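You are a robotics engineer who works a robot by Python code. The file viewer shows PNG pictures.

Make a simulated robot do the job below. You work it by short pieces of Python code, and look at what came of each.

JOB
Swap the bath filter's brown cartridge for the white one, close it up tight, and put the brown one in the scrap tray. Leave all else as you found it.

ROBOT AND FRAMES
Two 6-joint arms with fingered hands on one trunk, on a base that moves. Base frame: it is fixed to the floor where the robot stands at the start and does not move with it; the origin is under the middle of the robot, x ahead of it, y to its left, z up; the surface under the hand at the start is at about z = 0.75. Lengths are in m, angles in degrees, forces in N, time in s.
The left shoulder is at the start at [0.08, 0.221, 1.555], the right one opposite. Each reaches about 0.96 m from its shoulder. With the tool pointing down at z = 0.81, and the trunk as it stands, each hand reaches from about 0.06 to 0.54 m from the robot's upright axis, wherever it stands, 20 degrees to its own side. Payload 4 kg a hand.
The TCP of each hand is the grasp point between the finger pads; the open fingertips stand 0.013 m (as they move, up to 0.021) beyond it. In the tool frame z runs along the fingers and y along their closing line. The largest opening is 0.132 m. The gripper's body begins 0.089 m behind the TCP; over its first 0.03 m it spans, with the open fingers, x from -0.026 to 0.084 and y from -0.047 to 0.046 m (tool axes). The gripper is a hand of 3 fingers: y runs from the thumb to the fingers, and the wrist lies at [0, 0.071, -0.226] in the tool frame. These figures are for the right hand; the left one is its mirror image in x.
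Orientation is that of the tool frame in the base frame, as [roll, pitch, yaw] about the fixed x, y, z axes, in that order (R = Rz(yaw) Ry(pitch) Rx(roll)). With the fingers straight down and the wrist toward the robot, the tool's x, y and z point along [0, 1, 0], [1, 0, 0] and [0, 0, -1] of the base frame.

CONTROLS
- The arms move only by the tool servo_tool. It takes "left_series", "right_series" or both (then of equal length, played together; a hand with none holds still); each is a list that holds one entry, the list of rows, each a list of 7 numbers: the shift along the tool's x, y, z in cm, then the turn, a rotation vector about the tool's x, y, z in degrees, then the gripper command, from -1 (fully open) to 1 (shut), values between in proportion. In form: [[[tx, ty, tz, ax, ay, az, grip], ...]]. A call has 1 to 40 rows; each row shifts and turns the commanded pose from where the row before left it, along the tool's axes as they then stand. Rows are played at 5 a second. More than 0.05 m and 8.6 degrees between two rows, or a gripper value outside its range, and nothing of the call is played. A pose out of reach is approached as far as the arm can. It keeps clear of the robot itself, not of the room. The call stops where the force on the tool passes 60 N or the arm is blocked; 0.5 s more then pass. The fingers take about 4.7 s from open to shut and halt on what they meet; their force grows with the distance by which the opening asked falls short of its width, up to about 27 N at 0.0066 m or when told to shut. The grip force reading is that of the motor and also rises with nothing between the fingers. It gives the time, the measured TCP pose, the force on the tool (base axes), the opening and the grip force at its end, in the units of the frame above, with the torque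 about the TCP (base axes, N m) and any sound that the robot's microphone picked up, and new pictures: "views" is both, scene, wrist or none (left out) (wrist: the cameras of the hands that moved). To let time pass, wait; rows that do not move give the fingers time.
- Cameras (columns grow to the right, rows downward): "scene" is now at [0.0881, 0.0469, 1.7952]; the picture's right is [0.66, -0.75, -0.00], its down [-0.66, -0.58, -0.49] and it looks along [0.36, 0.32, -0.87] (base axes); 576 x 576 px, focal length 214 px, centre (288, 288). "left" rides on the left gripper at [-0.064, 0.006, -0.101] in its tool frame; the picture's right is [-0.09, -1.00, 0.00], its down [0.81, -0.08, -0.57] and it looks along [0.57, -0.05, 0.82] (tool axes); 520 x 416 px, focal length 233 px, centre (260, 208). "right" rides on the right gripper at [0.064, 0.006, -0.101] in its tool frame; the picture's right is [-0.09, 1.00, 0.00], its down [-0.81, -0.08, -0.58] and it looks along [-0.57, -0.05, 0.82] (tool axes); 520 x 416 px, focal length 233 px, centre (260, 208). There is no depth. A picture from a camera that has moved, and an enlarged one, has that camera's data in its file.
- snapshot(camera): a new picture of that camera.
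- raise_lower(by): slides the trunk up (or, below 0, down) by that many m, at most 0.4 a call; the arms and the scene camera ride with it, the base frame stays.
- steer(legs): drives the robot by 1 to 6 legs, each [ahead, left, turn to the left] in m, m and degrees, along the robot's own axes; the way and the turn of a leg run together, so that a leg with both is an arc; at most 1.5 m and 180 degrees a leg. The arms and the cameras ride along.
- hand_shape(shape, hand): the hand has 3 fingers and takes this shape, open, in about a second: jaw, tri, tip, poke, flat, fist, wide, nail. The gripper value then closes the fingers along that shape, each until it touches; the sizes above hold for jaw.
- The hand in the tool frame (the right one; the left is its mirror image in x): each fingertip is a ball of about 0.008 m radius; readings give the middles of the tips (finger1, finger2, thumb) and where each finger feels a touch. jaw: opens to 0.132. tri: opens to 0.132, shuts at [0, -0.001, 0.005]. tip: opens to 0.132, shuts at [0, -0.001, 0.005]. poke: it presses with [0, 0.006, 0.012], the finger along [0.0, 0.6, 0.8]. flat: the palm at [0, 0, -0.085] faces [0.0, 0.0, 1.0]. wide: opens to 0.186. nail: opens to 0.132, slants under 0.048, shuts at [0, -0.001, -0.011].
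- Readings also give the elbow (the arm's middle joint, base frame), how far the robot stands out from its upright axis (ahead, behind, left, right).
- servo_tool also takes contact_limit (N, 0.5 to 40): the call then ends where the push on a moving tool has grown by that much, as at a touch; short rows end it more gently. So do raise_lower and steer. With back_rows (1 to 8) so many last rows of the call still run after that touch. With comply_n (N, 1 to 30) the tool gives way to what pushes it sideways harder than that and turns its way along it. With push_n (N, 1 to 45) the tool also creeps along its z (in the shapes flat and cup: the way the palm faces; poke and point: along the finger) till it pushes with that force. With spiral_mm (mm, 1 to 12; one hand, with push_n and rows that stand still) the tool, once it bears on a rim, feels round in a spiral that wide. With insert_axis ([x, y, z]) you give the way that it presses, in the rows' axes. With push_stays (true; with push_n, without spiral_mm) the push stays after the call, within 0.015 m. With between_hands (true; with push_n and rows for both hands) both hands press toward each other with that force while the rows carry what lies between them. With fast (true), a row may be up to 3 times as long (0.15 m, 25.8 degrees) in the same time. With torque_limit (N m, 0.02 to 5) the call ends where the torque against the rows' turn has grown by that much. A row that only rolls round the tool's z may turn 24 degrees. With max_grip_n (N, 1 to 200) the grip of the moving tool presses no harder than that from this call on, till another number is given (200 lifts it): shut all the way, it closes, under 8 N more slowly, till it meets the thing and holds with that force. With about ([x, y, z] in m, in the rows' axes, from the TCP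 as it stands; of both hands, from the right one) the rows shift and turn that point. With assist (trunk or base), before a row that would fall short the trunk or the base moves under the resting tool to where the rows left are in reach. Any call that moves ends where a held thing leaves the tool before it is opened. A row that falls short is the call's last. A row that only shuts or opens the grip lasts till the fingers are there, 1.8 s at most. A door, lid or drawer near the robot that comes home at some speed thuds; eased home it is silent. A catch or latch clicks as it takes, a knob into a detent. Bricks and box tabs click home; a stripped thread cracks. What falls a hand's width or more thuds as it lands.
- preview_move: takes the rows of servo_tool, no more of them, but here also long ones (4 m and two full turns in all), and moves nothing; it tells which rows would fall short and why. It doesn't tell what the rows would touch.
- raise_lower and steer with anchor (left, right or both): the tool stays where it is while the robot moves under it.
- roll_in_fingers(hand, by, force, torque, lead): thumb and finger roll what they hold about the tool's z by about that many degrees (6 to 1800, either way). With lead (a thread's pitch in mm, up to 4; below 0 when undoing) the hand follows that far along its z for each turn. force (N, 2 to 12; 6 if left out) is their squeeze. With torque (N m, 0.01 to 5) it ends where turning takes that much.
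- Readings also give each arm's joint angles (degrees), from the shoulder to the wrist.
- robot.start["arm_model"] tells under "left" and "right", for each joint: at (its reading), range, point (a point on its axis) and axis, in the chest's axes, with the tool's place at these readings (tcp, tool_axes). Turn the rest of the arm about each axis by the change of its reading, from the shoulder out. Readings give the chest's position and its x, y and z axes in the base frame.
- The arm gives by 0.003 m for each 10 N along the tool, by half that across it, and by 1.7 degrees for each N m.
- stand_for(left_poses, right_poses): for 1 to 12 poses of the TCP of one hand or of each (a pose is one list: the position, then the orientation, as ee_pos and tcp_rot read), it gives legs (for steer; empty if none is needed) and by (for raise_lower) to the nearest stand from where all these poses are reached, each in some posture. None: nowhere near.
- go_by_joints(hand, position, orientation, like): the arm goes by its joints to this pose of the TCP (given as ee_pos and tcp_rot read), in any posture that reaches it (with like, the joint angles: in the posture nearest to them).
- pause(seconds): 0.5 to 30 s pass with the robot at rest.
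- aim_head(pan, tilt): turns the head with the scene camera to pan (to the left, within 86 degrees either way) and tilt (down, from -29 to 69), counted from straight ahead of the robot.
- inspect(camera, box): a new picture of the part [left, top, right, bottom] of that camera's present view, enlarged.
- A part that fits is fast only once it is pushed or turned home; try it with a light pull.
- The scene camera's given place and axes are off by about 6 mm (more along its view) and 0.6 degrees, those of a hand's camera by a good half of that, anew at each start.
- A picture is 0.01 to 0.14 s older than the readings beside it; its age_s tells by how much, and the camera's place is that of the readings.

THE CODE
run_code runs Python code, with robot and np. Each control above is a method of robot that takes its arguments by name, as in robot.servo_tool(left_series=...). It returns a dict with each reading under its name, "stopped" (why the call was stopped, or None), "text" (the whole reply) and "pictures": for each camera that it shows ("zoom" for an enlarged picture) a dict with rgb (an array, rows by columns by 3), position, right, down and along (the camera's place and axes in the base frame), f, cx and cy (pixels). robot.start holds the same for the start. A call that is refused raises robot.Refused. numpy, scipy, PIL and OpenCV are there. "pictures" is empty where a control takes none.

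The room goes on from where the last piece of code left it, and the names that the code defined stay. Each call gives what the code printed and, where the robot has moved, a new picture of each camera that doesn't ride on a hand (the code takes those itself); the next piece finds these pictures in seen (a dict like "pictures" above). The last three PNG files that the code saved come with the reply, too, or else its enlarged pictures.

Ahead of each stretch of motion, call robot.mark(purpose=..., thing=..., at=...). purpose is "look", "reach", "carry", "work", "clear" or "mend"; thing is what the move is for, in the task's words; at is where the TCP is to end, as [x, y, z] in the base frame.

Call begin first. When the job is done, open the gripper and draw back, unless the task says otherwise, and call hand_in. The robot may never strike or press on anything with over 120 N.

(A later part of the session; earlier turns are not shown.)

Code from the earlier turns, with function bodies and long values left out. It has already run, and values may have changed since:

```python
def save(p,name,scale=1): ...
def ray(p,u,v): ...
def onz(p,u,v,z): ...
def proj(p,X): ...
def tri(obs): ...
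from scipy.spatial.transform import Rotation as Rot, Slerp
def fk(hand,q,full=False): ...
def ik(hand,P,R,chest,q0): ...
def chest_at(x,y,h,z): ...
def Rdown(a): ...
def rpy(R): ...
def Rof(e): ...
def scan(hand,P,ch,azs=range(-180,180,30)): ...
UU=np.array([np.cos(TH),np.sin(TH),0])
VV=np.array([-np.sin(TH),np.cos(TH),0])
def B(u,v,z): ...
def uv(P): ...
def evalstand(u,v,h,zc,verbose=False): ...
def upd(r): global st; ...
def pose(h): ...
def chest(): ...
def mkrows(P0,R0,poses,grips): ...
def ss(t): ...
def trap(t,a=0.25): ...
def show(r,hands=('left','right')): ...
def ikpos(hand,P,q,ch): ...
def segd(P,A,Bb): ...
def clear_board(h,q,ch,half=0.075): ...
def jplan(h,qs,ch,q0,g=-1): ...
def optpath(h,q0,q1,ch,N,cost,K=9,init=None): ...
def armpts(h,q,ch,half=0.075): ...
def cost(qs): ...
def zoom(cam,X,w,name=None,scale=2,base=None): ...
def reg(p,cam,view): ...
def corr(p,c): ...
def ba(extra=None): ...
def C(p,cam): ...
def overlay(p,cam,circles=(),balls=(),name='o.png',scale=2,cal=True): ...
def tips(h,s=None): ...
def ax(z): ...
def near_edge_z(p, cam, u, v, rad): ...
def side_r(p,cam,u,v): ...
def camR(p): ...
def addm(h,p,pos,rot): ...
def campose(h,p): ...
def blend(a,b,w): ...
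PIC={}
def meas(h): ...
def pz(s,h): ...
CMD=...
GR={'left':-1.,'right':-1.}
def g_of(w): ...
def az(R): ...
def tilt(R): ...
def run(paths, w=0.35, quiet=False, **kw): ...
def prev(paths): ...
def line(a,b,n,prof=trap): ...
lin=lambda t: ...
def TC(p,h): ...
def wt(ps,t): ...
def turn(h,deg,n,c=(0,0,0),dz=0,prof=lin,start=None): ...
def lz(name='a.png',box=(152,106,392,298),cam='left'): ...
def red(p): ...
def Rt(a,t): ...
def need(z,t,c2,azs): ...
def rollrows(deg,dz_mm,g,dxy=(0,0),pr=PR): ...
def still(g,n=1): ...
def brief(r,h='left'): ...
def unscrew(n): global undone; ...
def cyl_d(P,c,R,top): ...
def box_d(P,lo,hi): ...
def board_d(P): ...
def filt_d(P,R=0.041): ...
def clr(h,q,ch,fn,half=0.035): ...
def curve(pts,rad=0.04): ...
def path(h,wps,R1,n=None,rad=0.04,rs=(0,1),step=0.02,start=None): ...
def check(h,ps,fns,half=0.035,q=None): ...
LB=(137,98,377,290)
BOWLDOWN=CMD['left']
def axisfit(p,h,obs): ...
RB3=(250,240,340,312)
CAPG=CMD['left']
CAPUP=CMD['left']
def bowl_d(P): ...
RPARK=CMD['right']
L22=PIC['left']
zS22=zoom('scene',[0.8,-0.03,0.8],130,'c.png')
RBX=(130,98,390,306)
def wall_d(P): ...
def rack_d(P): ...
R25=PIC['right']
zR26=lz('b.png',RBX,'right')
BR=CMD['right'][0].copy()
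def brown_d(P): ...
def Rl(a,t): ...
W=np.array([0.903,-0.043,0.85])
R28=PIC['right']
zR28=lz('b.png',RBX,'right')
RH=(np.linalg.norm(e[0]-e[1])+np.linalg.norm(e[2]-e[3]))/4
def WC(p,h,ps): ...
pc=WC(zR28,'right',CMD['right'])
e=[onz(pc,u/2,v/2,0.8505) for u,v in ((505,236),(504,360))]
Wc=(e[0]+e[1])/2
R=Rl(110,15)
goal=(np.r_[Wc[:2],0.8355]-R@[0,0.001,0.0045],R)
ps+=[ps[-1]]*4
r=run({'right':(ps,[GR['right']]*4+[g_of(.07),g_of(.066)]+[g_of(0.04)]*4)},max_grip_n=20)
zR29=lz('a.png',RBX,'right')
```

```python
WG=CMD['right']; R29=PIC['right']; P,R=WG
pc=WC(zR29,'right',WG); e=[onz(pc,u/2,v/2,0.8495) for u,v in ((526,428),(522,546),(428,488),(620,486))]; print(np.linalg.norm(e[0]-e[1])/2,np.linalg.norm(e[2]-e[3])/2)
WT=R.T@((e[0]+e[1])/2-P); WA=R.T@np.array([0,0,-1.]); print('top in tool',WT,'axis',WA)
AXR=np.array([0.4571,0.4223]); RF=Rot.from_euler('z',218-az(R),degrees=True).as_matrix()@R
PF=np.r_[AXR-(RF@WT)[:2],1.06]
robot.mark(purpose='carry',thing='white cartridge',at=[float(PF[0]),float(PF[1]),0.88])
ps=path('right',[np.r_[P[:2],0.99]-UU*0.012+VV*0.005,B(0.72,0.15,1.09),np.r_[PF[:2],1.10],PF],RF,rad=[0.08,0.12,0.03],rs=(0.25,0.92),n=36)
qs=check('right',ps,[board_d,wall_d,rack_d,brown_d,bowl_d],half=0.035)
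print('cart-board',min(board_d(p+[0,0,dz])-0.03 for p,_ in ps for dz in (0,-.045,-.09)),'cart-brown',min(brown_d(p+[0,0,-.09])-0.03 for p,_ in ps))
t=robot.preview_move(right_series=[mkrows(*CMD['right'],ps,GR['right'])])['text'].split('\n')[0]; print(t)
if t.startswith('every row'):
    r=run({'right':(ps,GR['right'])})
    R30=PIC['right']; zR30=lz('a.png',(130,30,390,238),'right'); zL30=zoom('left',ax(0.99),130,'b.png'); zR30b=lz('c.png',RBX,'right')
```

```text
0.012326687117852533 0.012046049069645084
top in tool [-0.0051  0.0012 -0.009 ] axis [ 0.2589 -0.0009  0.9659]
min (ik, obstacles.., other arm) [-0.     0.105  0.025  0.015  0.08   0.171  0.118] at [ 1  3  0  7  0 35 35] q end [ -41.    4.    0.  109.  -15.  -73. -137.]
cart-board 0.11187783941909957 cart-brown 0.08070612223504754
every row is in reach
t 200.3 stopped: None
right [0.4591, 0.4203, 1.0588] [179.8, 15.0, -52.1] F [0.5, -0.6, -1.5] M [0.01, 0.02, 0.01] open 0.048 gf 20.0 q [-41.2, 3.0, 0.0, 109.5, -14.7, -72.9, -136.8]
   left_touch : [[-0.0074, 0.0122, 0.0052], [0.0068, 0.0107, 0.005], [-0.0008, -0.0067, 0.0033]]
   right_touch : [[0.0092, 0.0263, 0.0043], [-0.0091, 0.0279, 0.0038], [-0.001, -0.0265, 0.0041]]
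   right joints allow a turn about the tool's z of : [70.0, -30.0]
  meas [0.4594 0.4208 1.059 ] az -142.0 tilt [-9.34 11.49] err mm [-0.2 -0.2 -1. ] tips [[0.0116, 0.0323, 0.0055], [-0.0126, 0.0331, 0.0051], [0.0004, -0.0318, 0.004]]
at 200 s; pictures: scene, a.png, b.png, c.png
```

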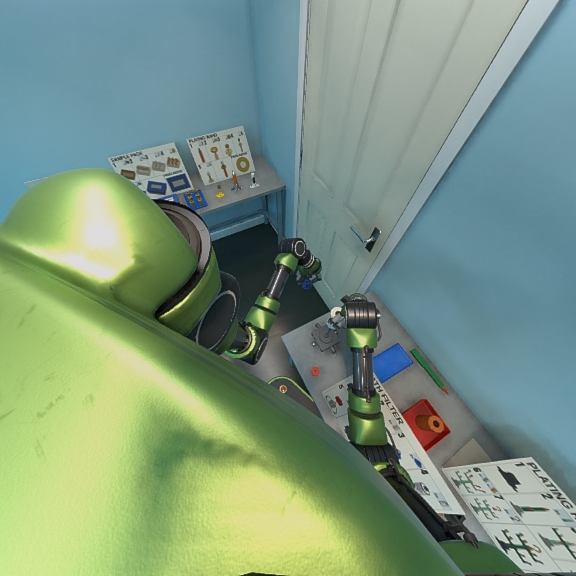

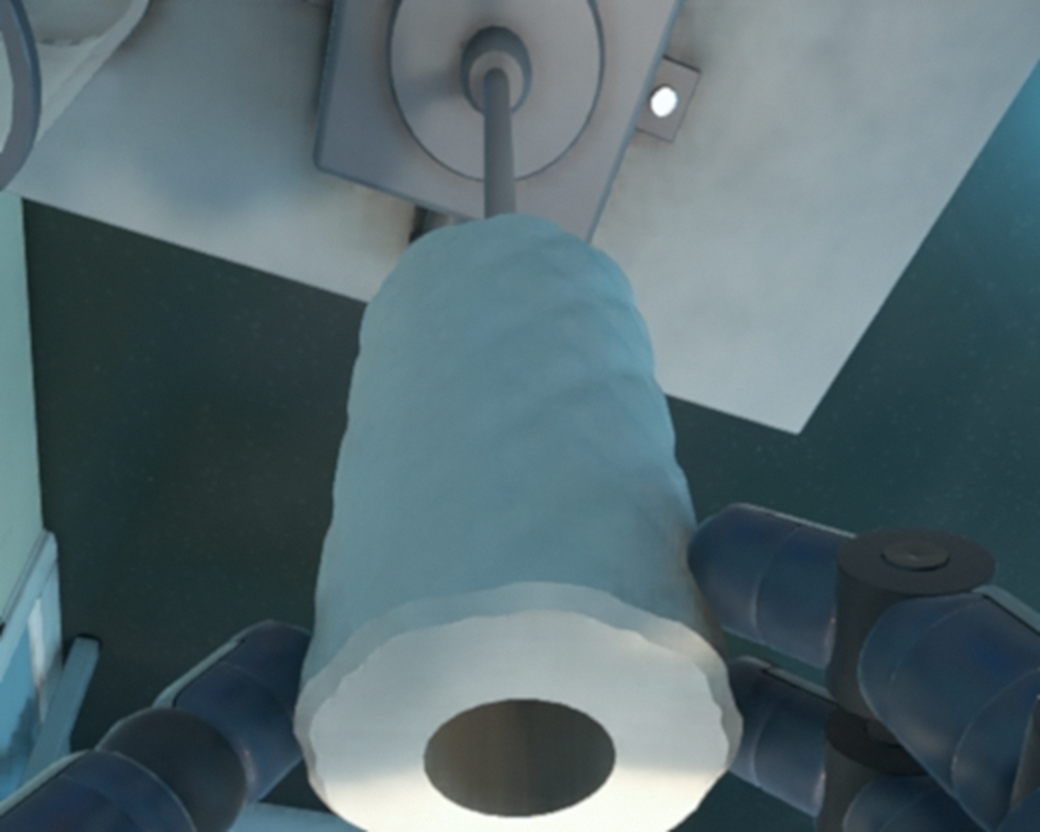

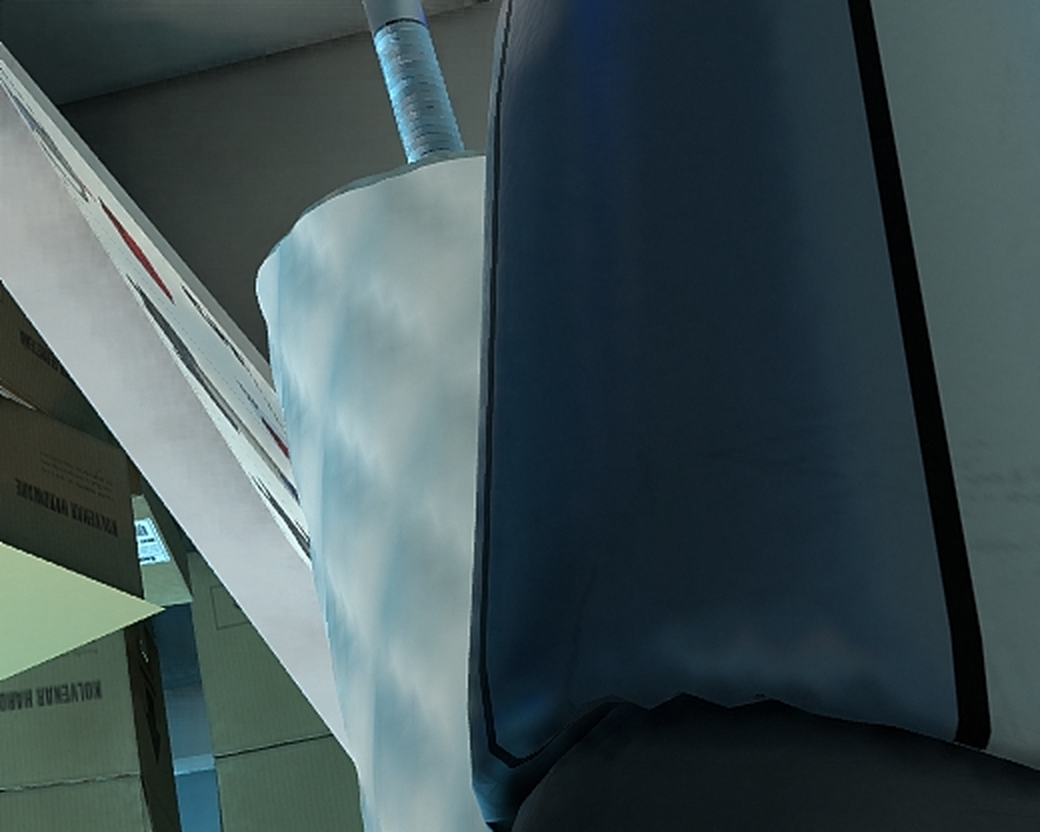

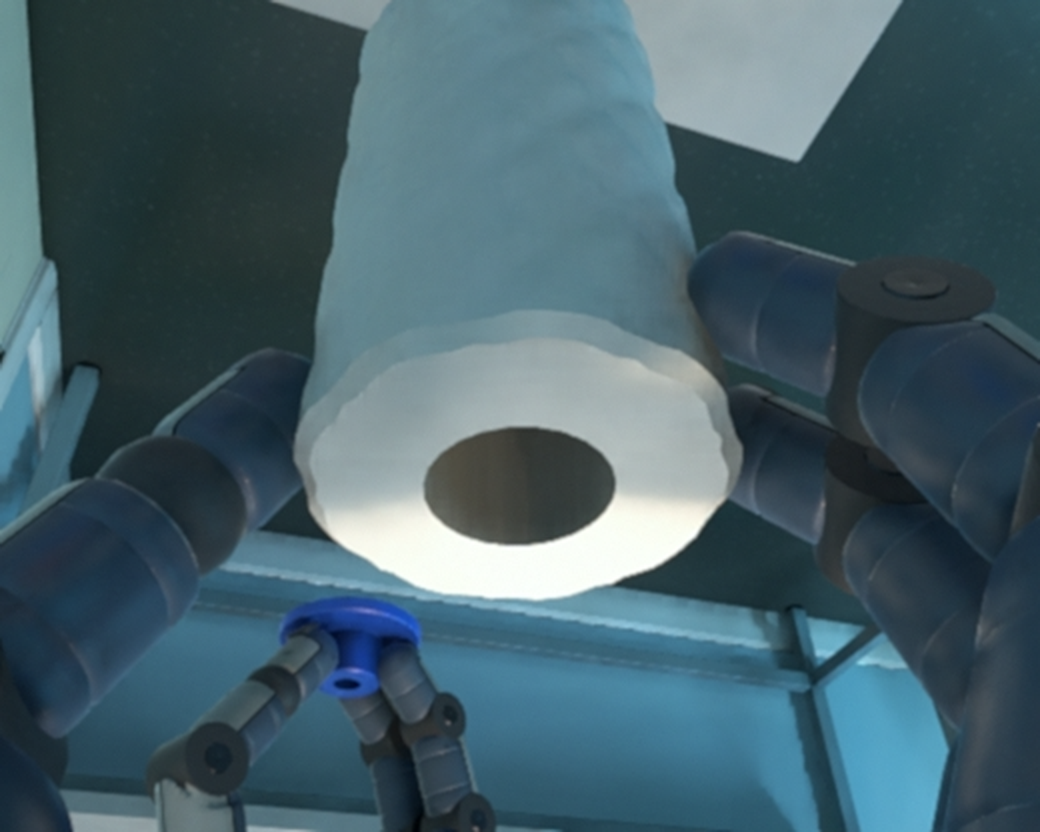

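```python
P,R=CMD['right']; zt=P[2]+0.0105
cs=[(np.r_[AXR,zt],0.012),(np.r_[AXR,zt-0.003],0.0285),(np.r_[AXR,zt-0.097],0.0285),(np.r_[AXR,0.9355],0.004),(np.r_[AXR,0.79],0.034)]
overlay(zR30,'right',circles=cs,name='a.png'); overlay(zL30,'left',circles=cs,name='b.png')
zS30=zoom('scene',ax(0.96),64); overlay(zS30,'scene',circles=cs,name='c.png')
```

```text
at 200 s; pictures: a.png, b.png, c.png
```

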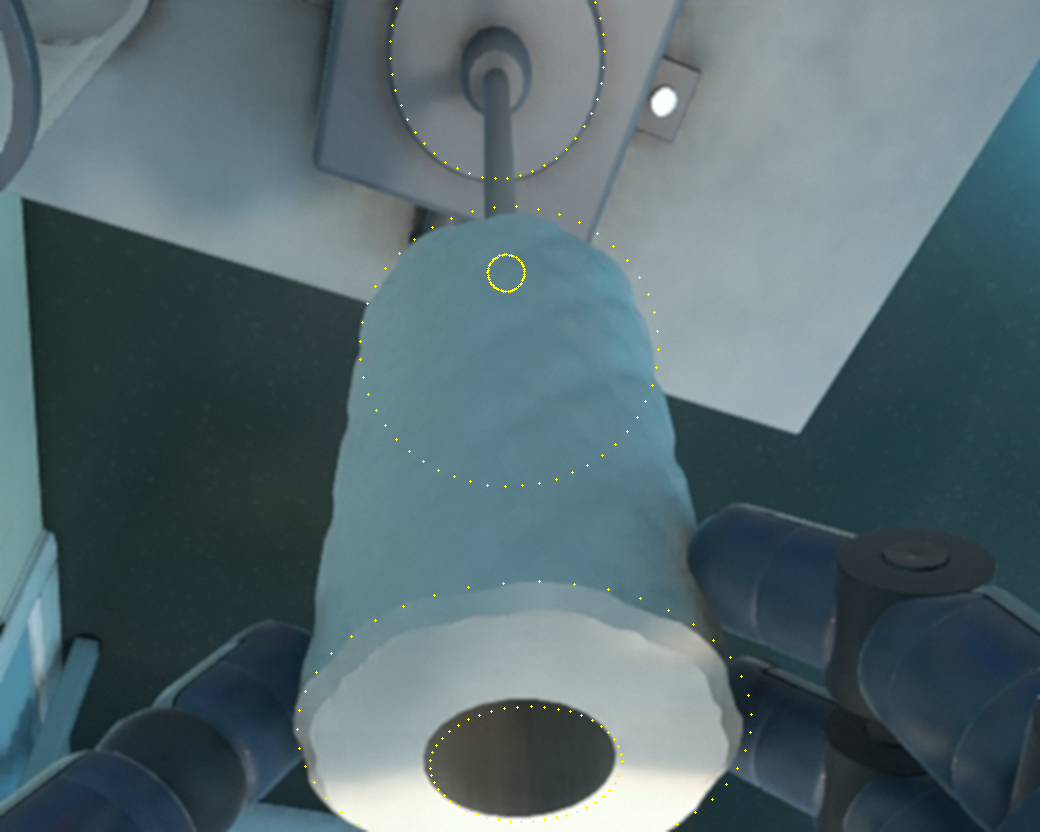

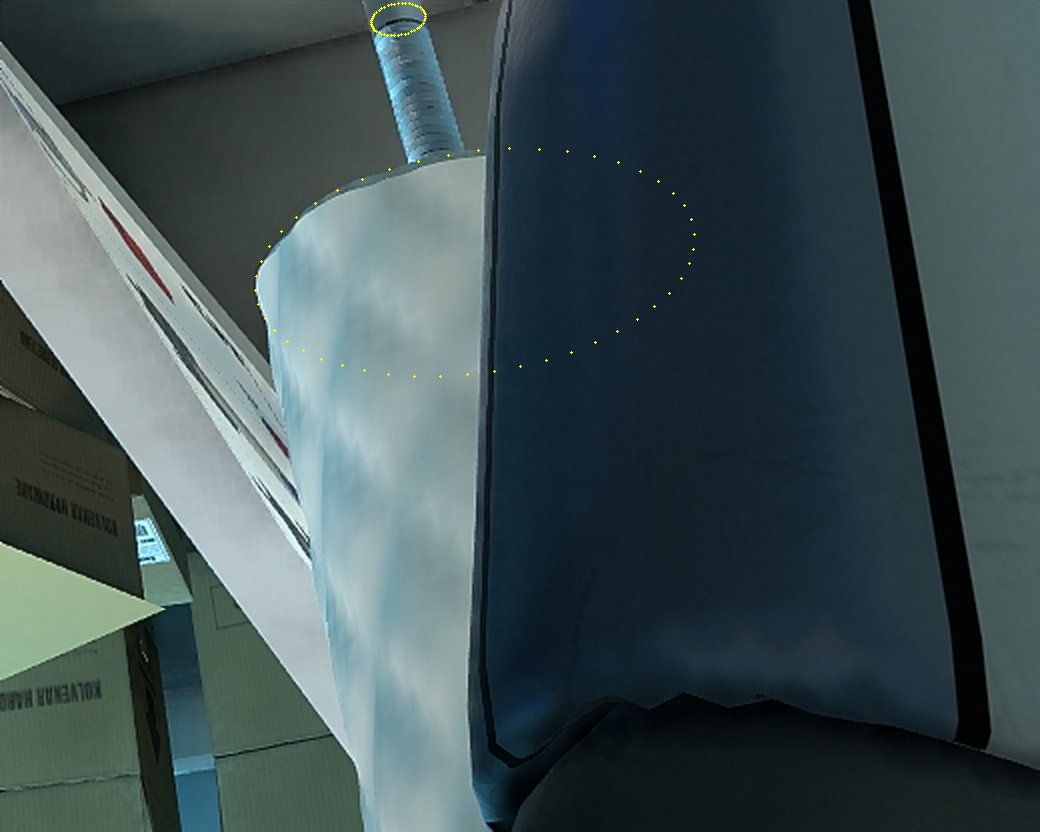

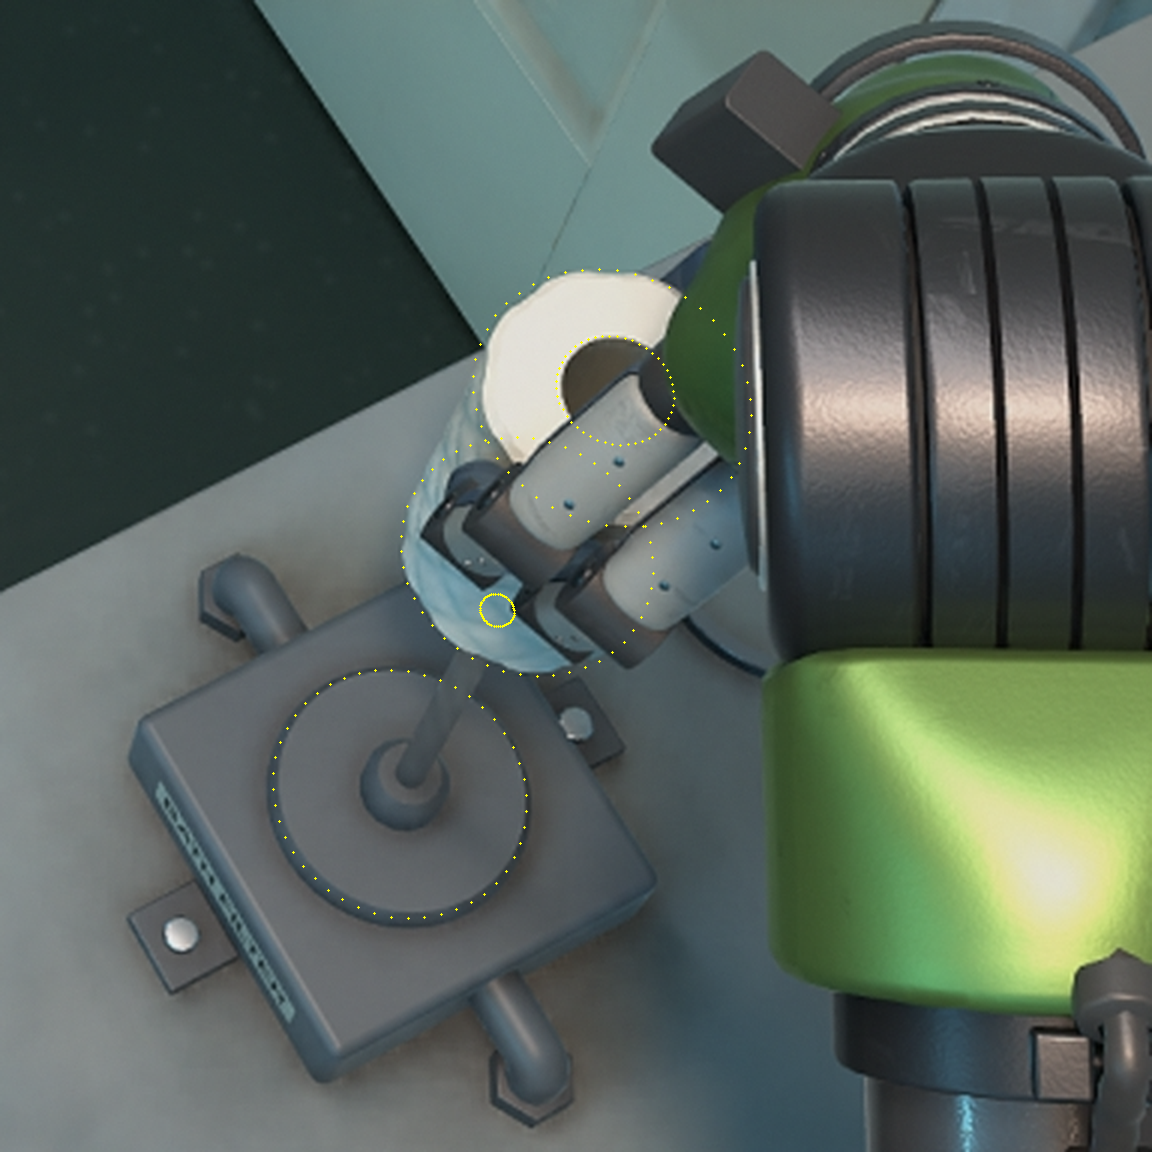

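```python
P,R=CMD['right']; P=P+np.array([-0.0005,0.0002,0])
r=run({'right':(line(CMD['right'],(np.r_[P[:2],0.897],R),13),GR['right'])})
zR31=lz('a.png',RBX,'right')
if not r['stopped']:
    P,R=CMD['right']; r=run({'right':([(np.r_[P[:2],z],R) for z in [0.893,0.889,0.886]+list(np.arange(0.883,0.870,-0.002))],GR['right'])},contact_limit=7)
zR32=lz('b.png',RBX,'right'); R32=PIC['right']; zS32=zoom('scene',ax(0.86),56,'c.png')
```

```text
t 203.5 stopped: None
right [0.4585, 0.4197, 0.8959] [179.8, 15.0, -52.1] F [-0.1, -0.6, -0.7] M [-0.01, -0.04, -0.02] open 0.048 gf 20.2 q [-41.3, 1.8, 0.0, 83.6, -19.5, -46.9, -127.5]
   left_touch : [[-0.0077, 0.0119, 0.0053], [0.0067, 0.0116, 0.0048], [-0.0005, -0.007, 0.0027]]
   right_touch : [[0.0092, 0.0273, 0.005], [-0.0091, 0.0282, 0.004], [0.0009, -0.0252, 0.0037]]
   right joints allow a turn about the tool's z of : [320.0, -20.0]
  meas [0.4584 0.4199 0.8964] az -142.0 tilt [-9.33 11.55] err mm [-0.7 -1.2 -0.6] tips [[0.0116, 0.0323, 0.0055], [-0.0126, 0.0331, 0.0051], [0.0004, -0.0318, 0.004]]
t 205.5 stopped: stopped in row 8 (right hand): the force on the tool changed by as much as was asked; the commanded pose now lies on the row's line, as far along as the tool got
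right [0.459, 0.4217, 0.8815] [179.8, 15.0, -52.1] F [0.0, 0.5, 0.9] M [-0.04, -0.03, -0.01] open 0.048 gf 19.6 q [-41.2, 2.5, 0.0, 80.1, -20.3, -44.5, -126.3]
   left_touch : [[-0.0076, 0.0115, 0.0049], [0.0071, 0.0099, 0.0051], [-0.0011, -0.0067, 0.0031]]
   right_touch : [[0.0082, 0.0264, 0.0046], [-0.0093, 0.0284, 0.0044], [0.0006, -0.0258, 0.0031]]
   right joints allow a turn about the tool's z of : [320.0, -20.0]
   stopped in row 8 (right hand) : the force on the tool changed by as much as was asked; the commanded pose now lies on the row's line, as far along as the tool got
  meas [0.459  0.4221 0.8818] az -142.0 tilt [-9.3  11.46] err mm [ 0.2  1.4 10.8] tips [[0.0116, 0.0323, 0.0055], [-0.0126, 0.0331, 0.0051], [0.0004, -0.0318, 0.004]]
at 206 s; pictures: scene, a.png, b.png, c.png
```

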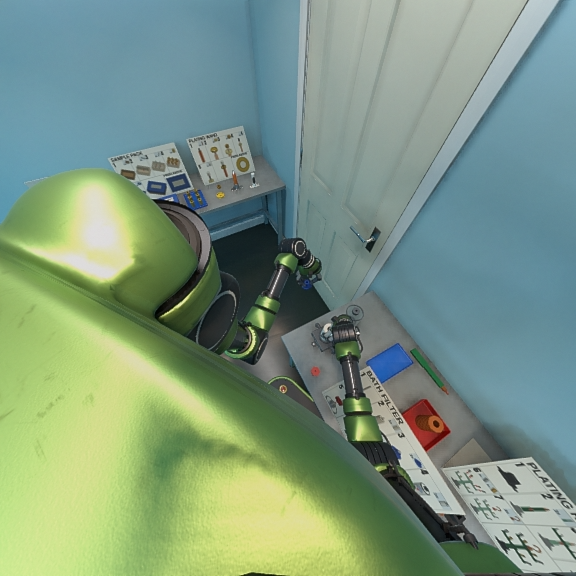

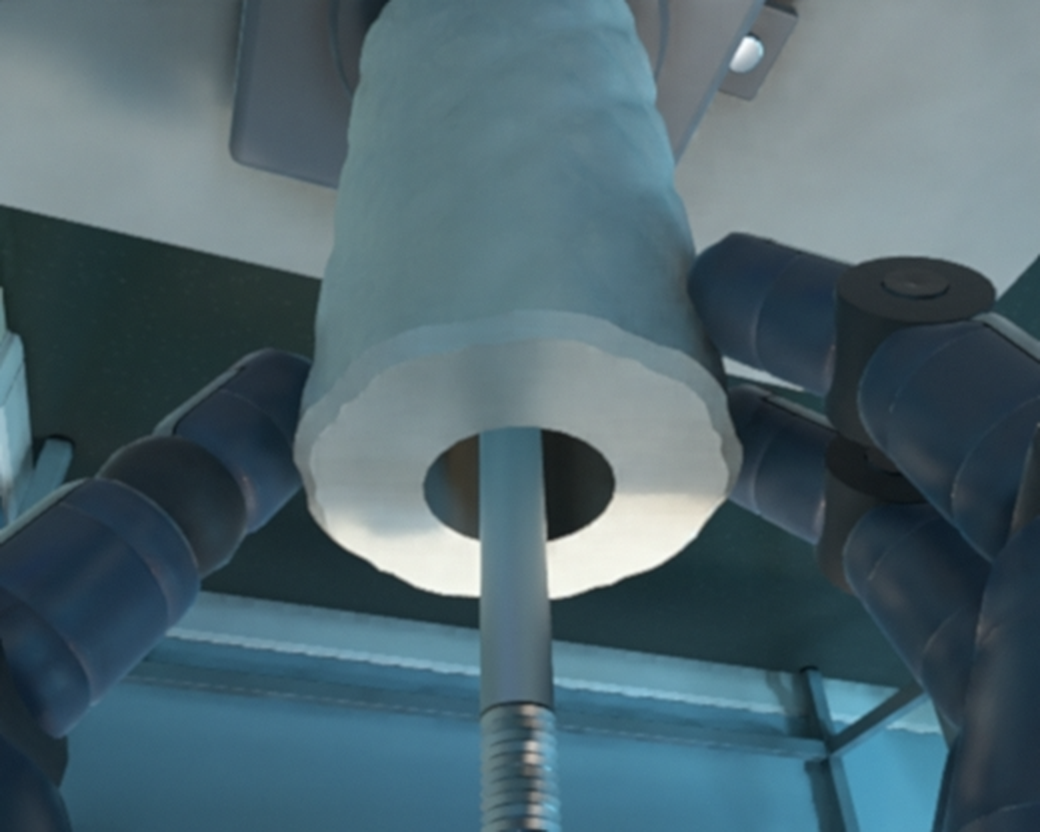

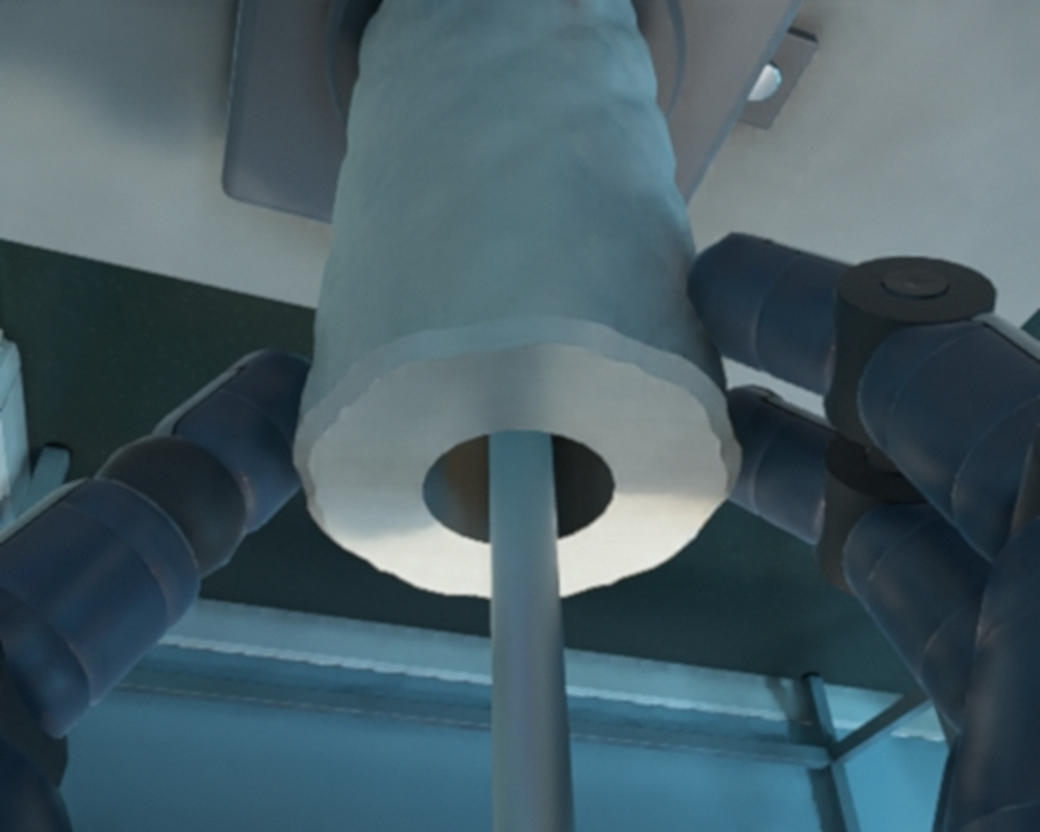

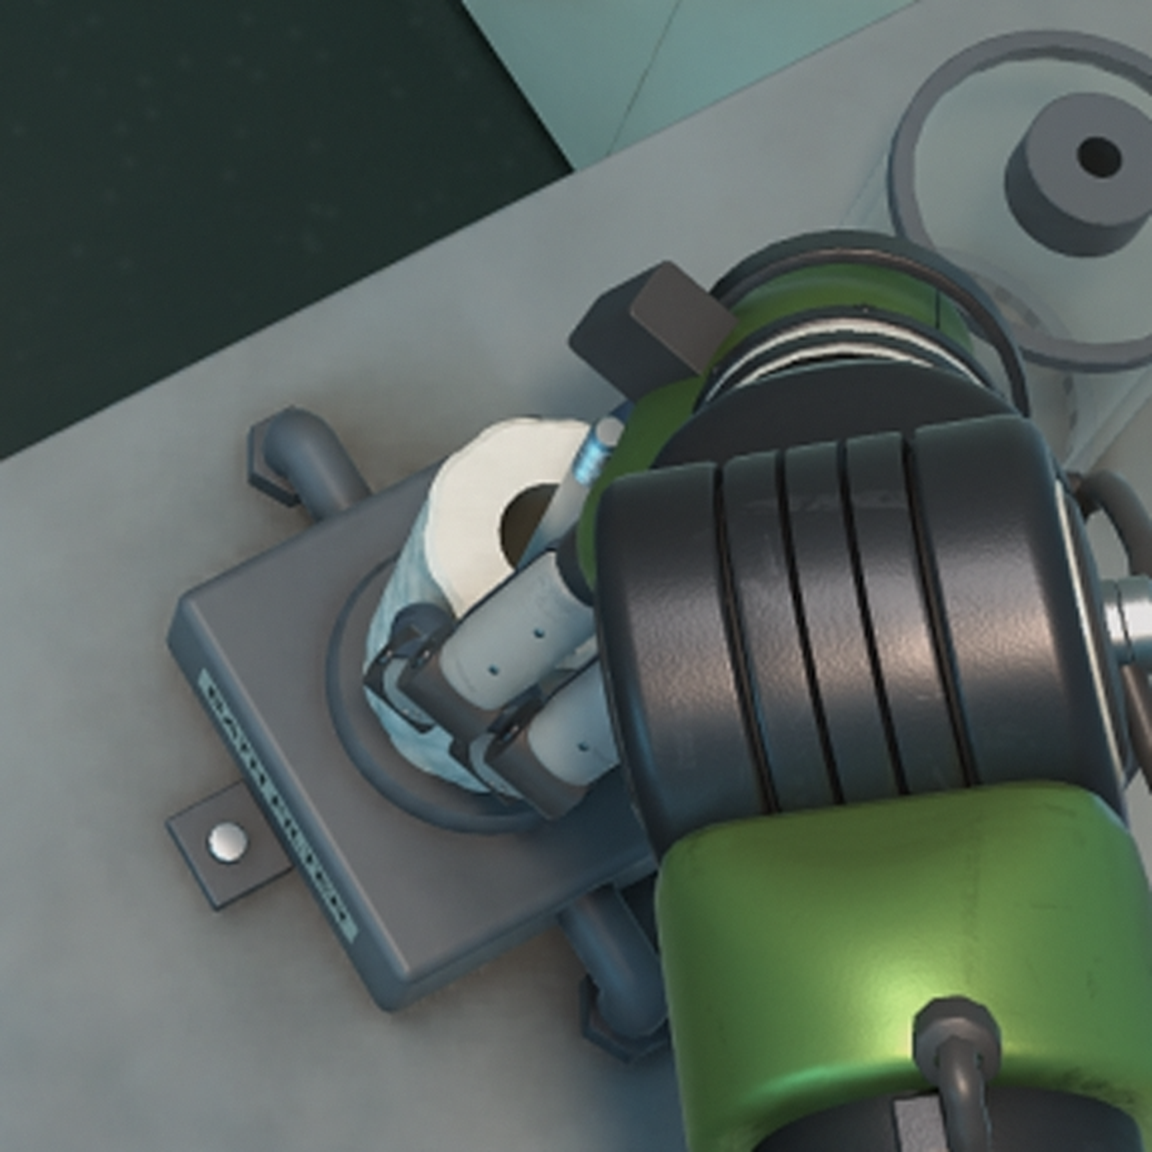

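```python
robot.mark(purpose='clear',thing='white cartridge',at=[float(x) for x in RPARK[0]])
r=run({'right':([CMD['right']],g_of(0.075))},quiet=True); print(r['right_opening'])
zR33=lz('c.png',RBX,'right')
P=CMD['right'][0]
pr_=path('right',[np.r_[P[:2],1.06],RPARK[0]],RPARK[1],rad=[0.08],rs=(0.2,0.9),n=21)
pl_=[CMD['left']]*11+path('left',[CAPUP[0]],CAPUP[1],n=13); pr_+=[pr_[-1]]*(len(pl_)-len(pr_))
qr_=check('right',pr_,[board_d,bowl_d],half=0.046); ql_=check('left',pl_,[bowl_d],half=0.02); ch=chest()
gap=[round(float(min(np.linalg.norm(p-p2)-r1-r2 for p,r1 in armpts('left',a,ch,.02) for p2,r2 in armpts('right',b,ch,.05))),2) for a,b in zip(ql_,qr_)]; print(gap)
paths={'left':(pl_,GR['left']),'right':(pr_,GR['right'])}
t=robot.preview_move(**{h+'_series':[mkrows(*CMD[h],ps,g)] for h,(ps,g) in paths.items()})['text'].split('\n')[0]; print(t)
if t.startswith('every row') and min(gap)>0.05:
    robot.mark(purpose='carry',thing="bath filter's blue cap",at=[float(x) for x in CAPG[0]])
    r=run(paths)
    zL34=lz('a.png',LB); zR34=lz('b.png',(250,255,350,335),'right')
```

```text
0.0733
min (ik, obstacles.., other arm) [-0.     0.055  0.036  0.103] at [ 1 14  0  6] q end [ -18.  -14.    0.  134.  -21.  -86. -150.]
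min (ik, obstacles.., other arm) [-0.     0.125 -0.028] at [12 19 23] q end [-12.  -9.   0. 112.  25. -72. 141.]
[0.14, 0.14, 0.13, 0.12, 0.11, 0.11, 0.11, 0.11, 0.13, 0.15, 0.17, 0.19, 0.2, 0.21, 0.21, 0.22, 0.22, 0.22, 0.21, 0.2, 0.18, 0.17, 0.16, 0.16]
every row is in reach
t 212.6 stopped: None
left [0.4584, 0.4191, 0.995] [-179.8, -0.1, -104.9] F [0.2, 0.1, -0.5] M [0.0, 0.01, 0.02] open 0.0143 gf 8.9 q [-12.6, -9.1, 0.0, 112.7, 24.5, -71.5, 141.3]
right [0.5729, 0.1814, 1.0918] [-180.0, 0.3, -71.7] F [-0.1, -0.3, 0.2] M [-0.01, 0.02, -0.01] open 0.0734 gf 0.0 q [-17.5, -14.5, 0.0, 134.2, -21.3, -85.3, -150.3]
   left_touch : [[-0.0077, 0.0114, 0.0053], [0.0074, 0.0104, 0.0052], [-0.0012, -0.0083, 0.0044]]
   left joints allow a turn about the tool's z of : [70.0, -20.0]
   right joints allow a turn about the tool's z of : [50.0, -20.0]
  meas [0.459  0.4194 0.9955] az 165.1 tilt [ 0.12 -0.1 ] err mm [-0.3 -0.7 -0.4] tips [[-0.0118, 0.0158, 0.0049], [0.0128, 0.0135, 0.0053], [-0.0004, -0.0141, 0.003]]
  meas [0.5723 0.1822 1.0921] az -161.7 tilt [-0.13  0.2 ] err mm [-0.6 -0.8 -0.7] tips [[0.0113, 0.0452, 0.0049], [-0.0119, 0.0452, 0.0044], [0.0009, -0.0461, 0.0041]]
at 213 s; pictures: scene, c.png, a.png, b.png
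```

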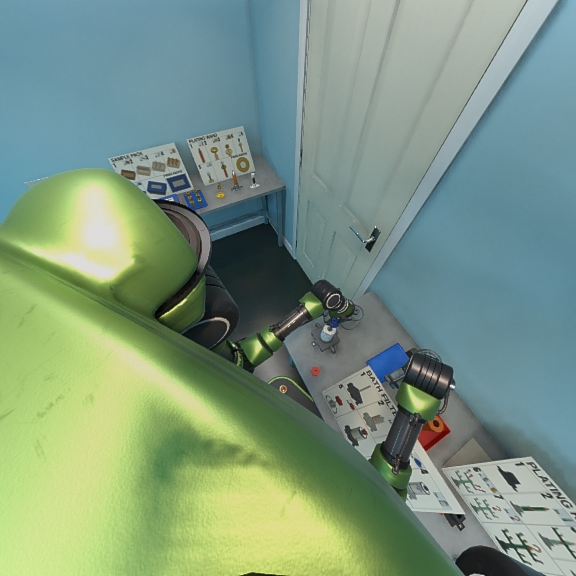

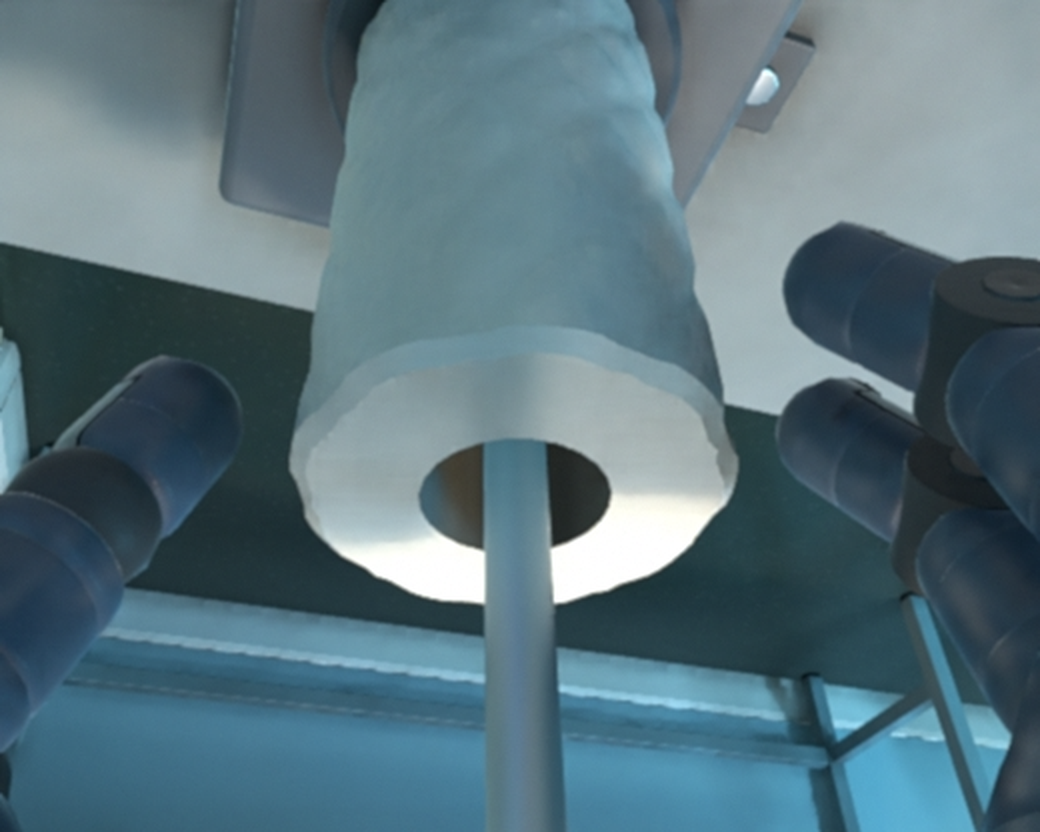

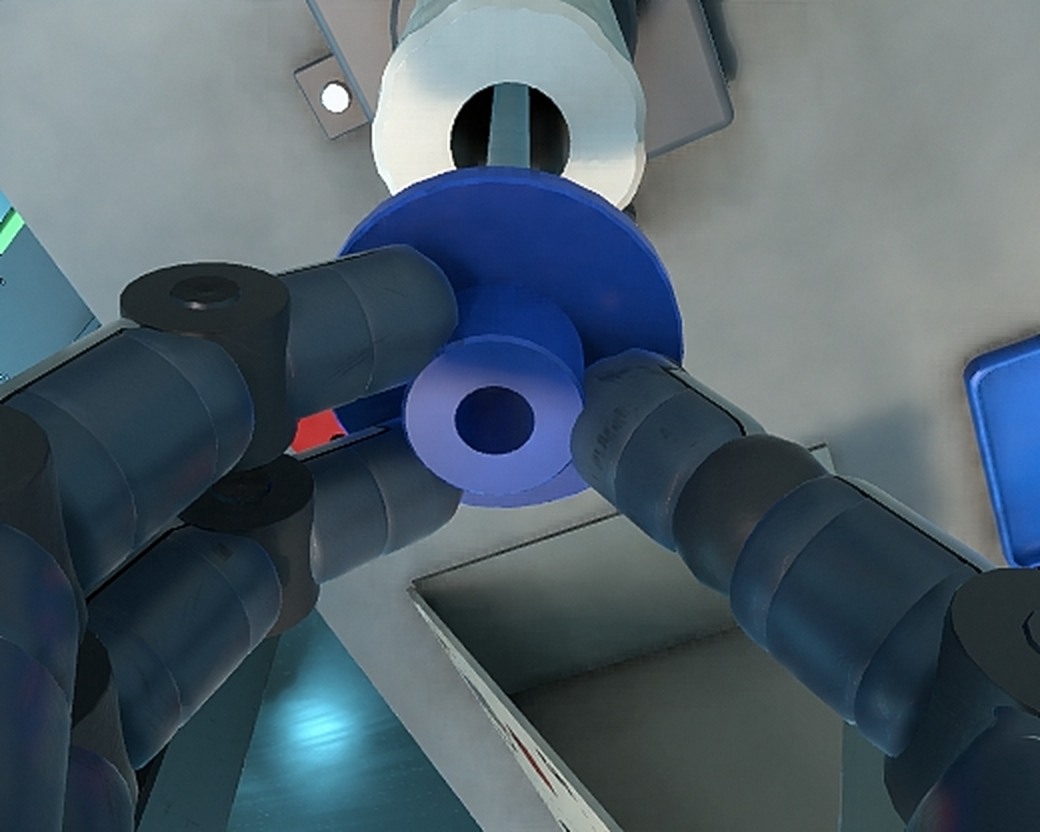

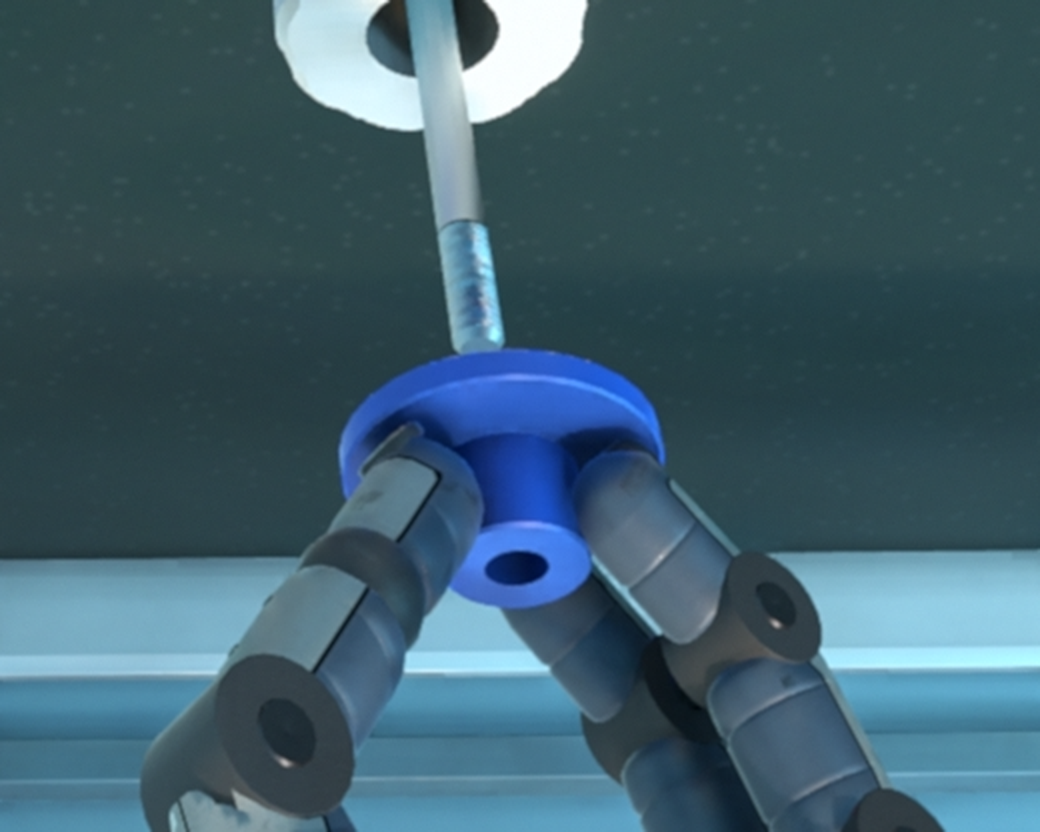

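```python
P,R=CMD['left']; P=P+R@[-0.001,0,0]
zs=[0.991,0.986,0.982,0.979,0.976,0.973,0.970]+list(np.arange(0.965,0.914,-0.005))+[0.912,0.910,0.908,0.906]
r=run({'left':([(np.r_[P[:2],z],R) for z in zs],GR['left'])},contact_limit=4)
zL35=lz('a.png',LB); zR35=lz('b.png',RB3,'right')
```

```text
t 217.4 stopped: stopped in row 22 (left hand): the force on the tool changed by as much as was asked; the commanded pose now lies on the row's line, as far along as the tool got
left [0.4606, 0.4205, 0.9121] [-179.8, -0.1, -105.0] F [0.1, 0.0, 0.1] M [0.01, -0.01, 0.01] open 0.0164 gf 10.4 q [-12.5, -8.9, 0.0, 98.5, 27.3, -59.0, 134.5]
   left_touch : [[-0.0085, 0.0124, 0.0043], [0.0075, 0.0111, 0.0041], [-0.001, -0.0076, 0.0023]]
   left joints allow a turn about the tool's z of : [90.0, -20.0]
   stopped in row 22 (left hand) : the force on the tool changed by as much as was asked; the commanded pose now lies on the row's line, as far along as the tool got
  meas [0.4611 0.4209 0.9114] az 165.0 tilt [ 0.13 -0.12] err mm [1.6 0.1 5.4] tips [[-0.0118, 0.0158, 0.0049], [0.0119, 0.0137, 0.0047], [-0.0004, -0.0141, 0.003]]
at 217 s; pictures: scene, a.png, b.png
```

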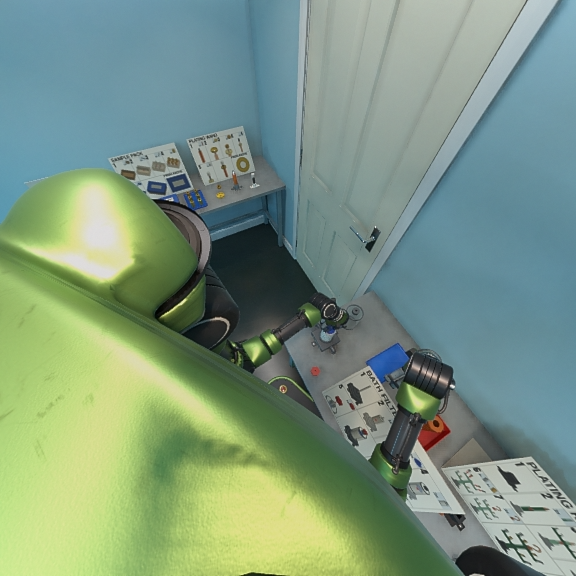

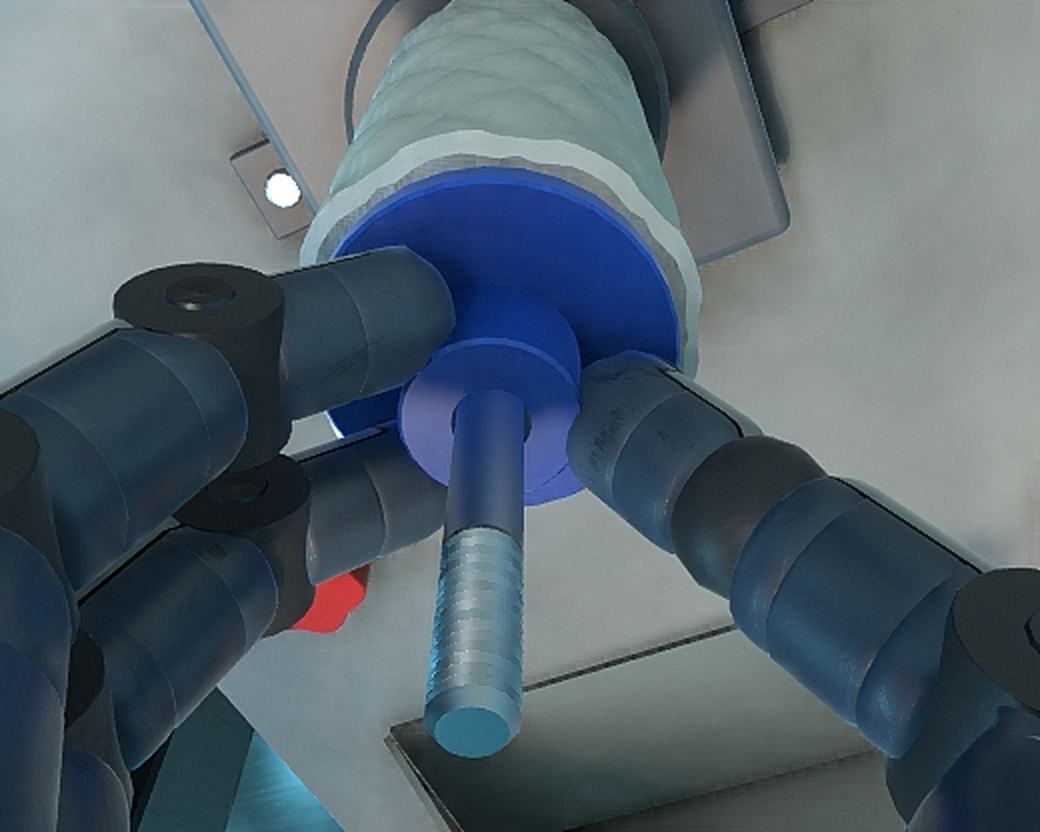

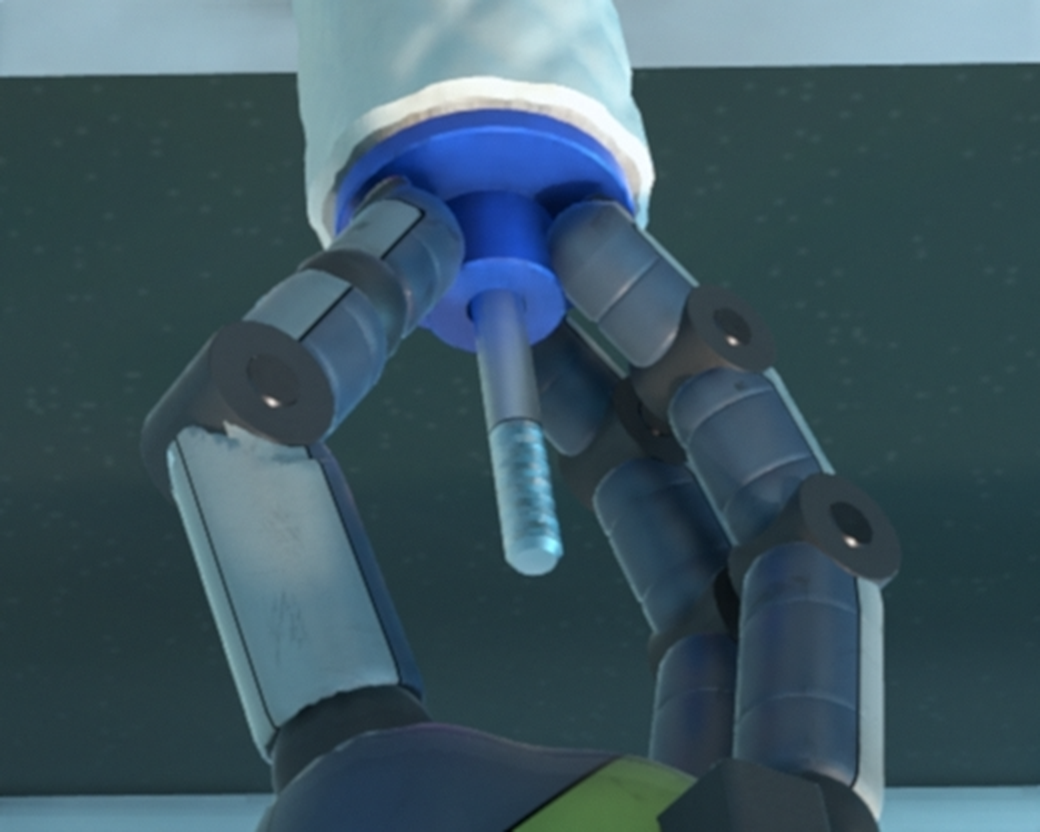

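```python
robot.mark(purpose='clear',thing="bath filter's blue cap",at=[0.461,0.421,0.997])
r=run({'left':([CMD['left']],g_of(0.034))},quiet=True)
robot.mark(purpose='reach',thing="bath filter's clear bowl",at=[float(x) for x in BOWLDOWN[0]])
G=BOWLDOWN[0]+BOWLDOWN[1]@[0,-0.0014,0]
ps=path('left',[np.r_[CMD['left'][0][:2],0.999],np.r_[G[:2],0.999],G+[0,0,0.0005]],BOWLDOWN[1],rad=[0.022,0.05],step=0.017)
r=run({'left':(ps,list(np.interp(np.arange(len(ps)),[0,3],[g_of(.036),g_of(.044)])))})
zL36=lz('a.png',LB); zR36=lz('b.png',(250,226,340,298),'right')
```

```text
t 223.3 stopped: None
left [0.5992, 0.4709, 0.9021] [-179.8, -0.1, -104.9] F [-0.1, 0.6, 1.3] M [0.01, 0.04, 0.0] open 0.0424 gf 0.1 q [-13.4, 15.0, 0.0, 68.8, 28.7, -53.3, 132.2]
   left_touch : [None, [0.0124, 0.0286, 0.0149], None]
   left joints allow a turn about the tool's z of : [100.0, -20.0]
  meas [0.5998 0.4714 0.9014] az 165.1 tilt [ 0.1  -0.05] err mm [-1.1 -0.1  0.6] tips [[-0.0113, 0.031, 0.0051], [0.0118, 0.0283, 0.0059], [-0.0001, -0.0304, 0.004]]
at 223 s; pictures: scene, a.png, b.png
```

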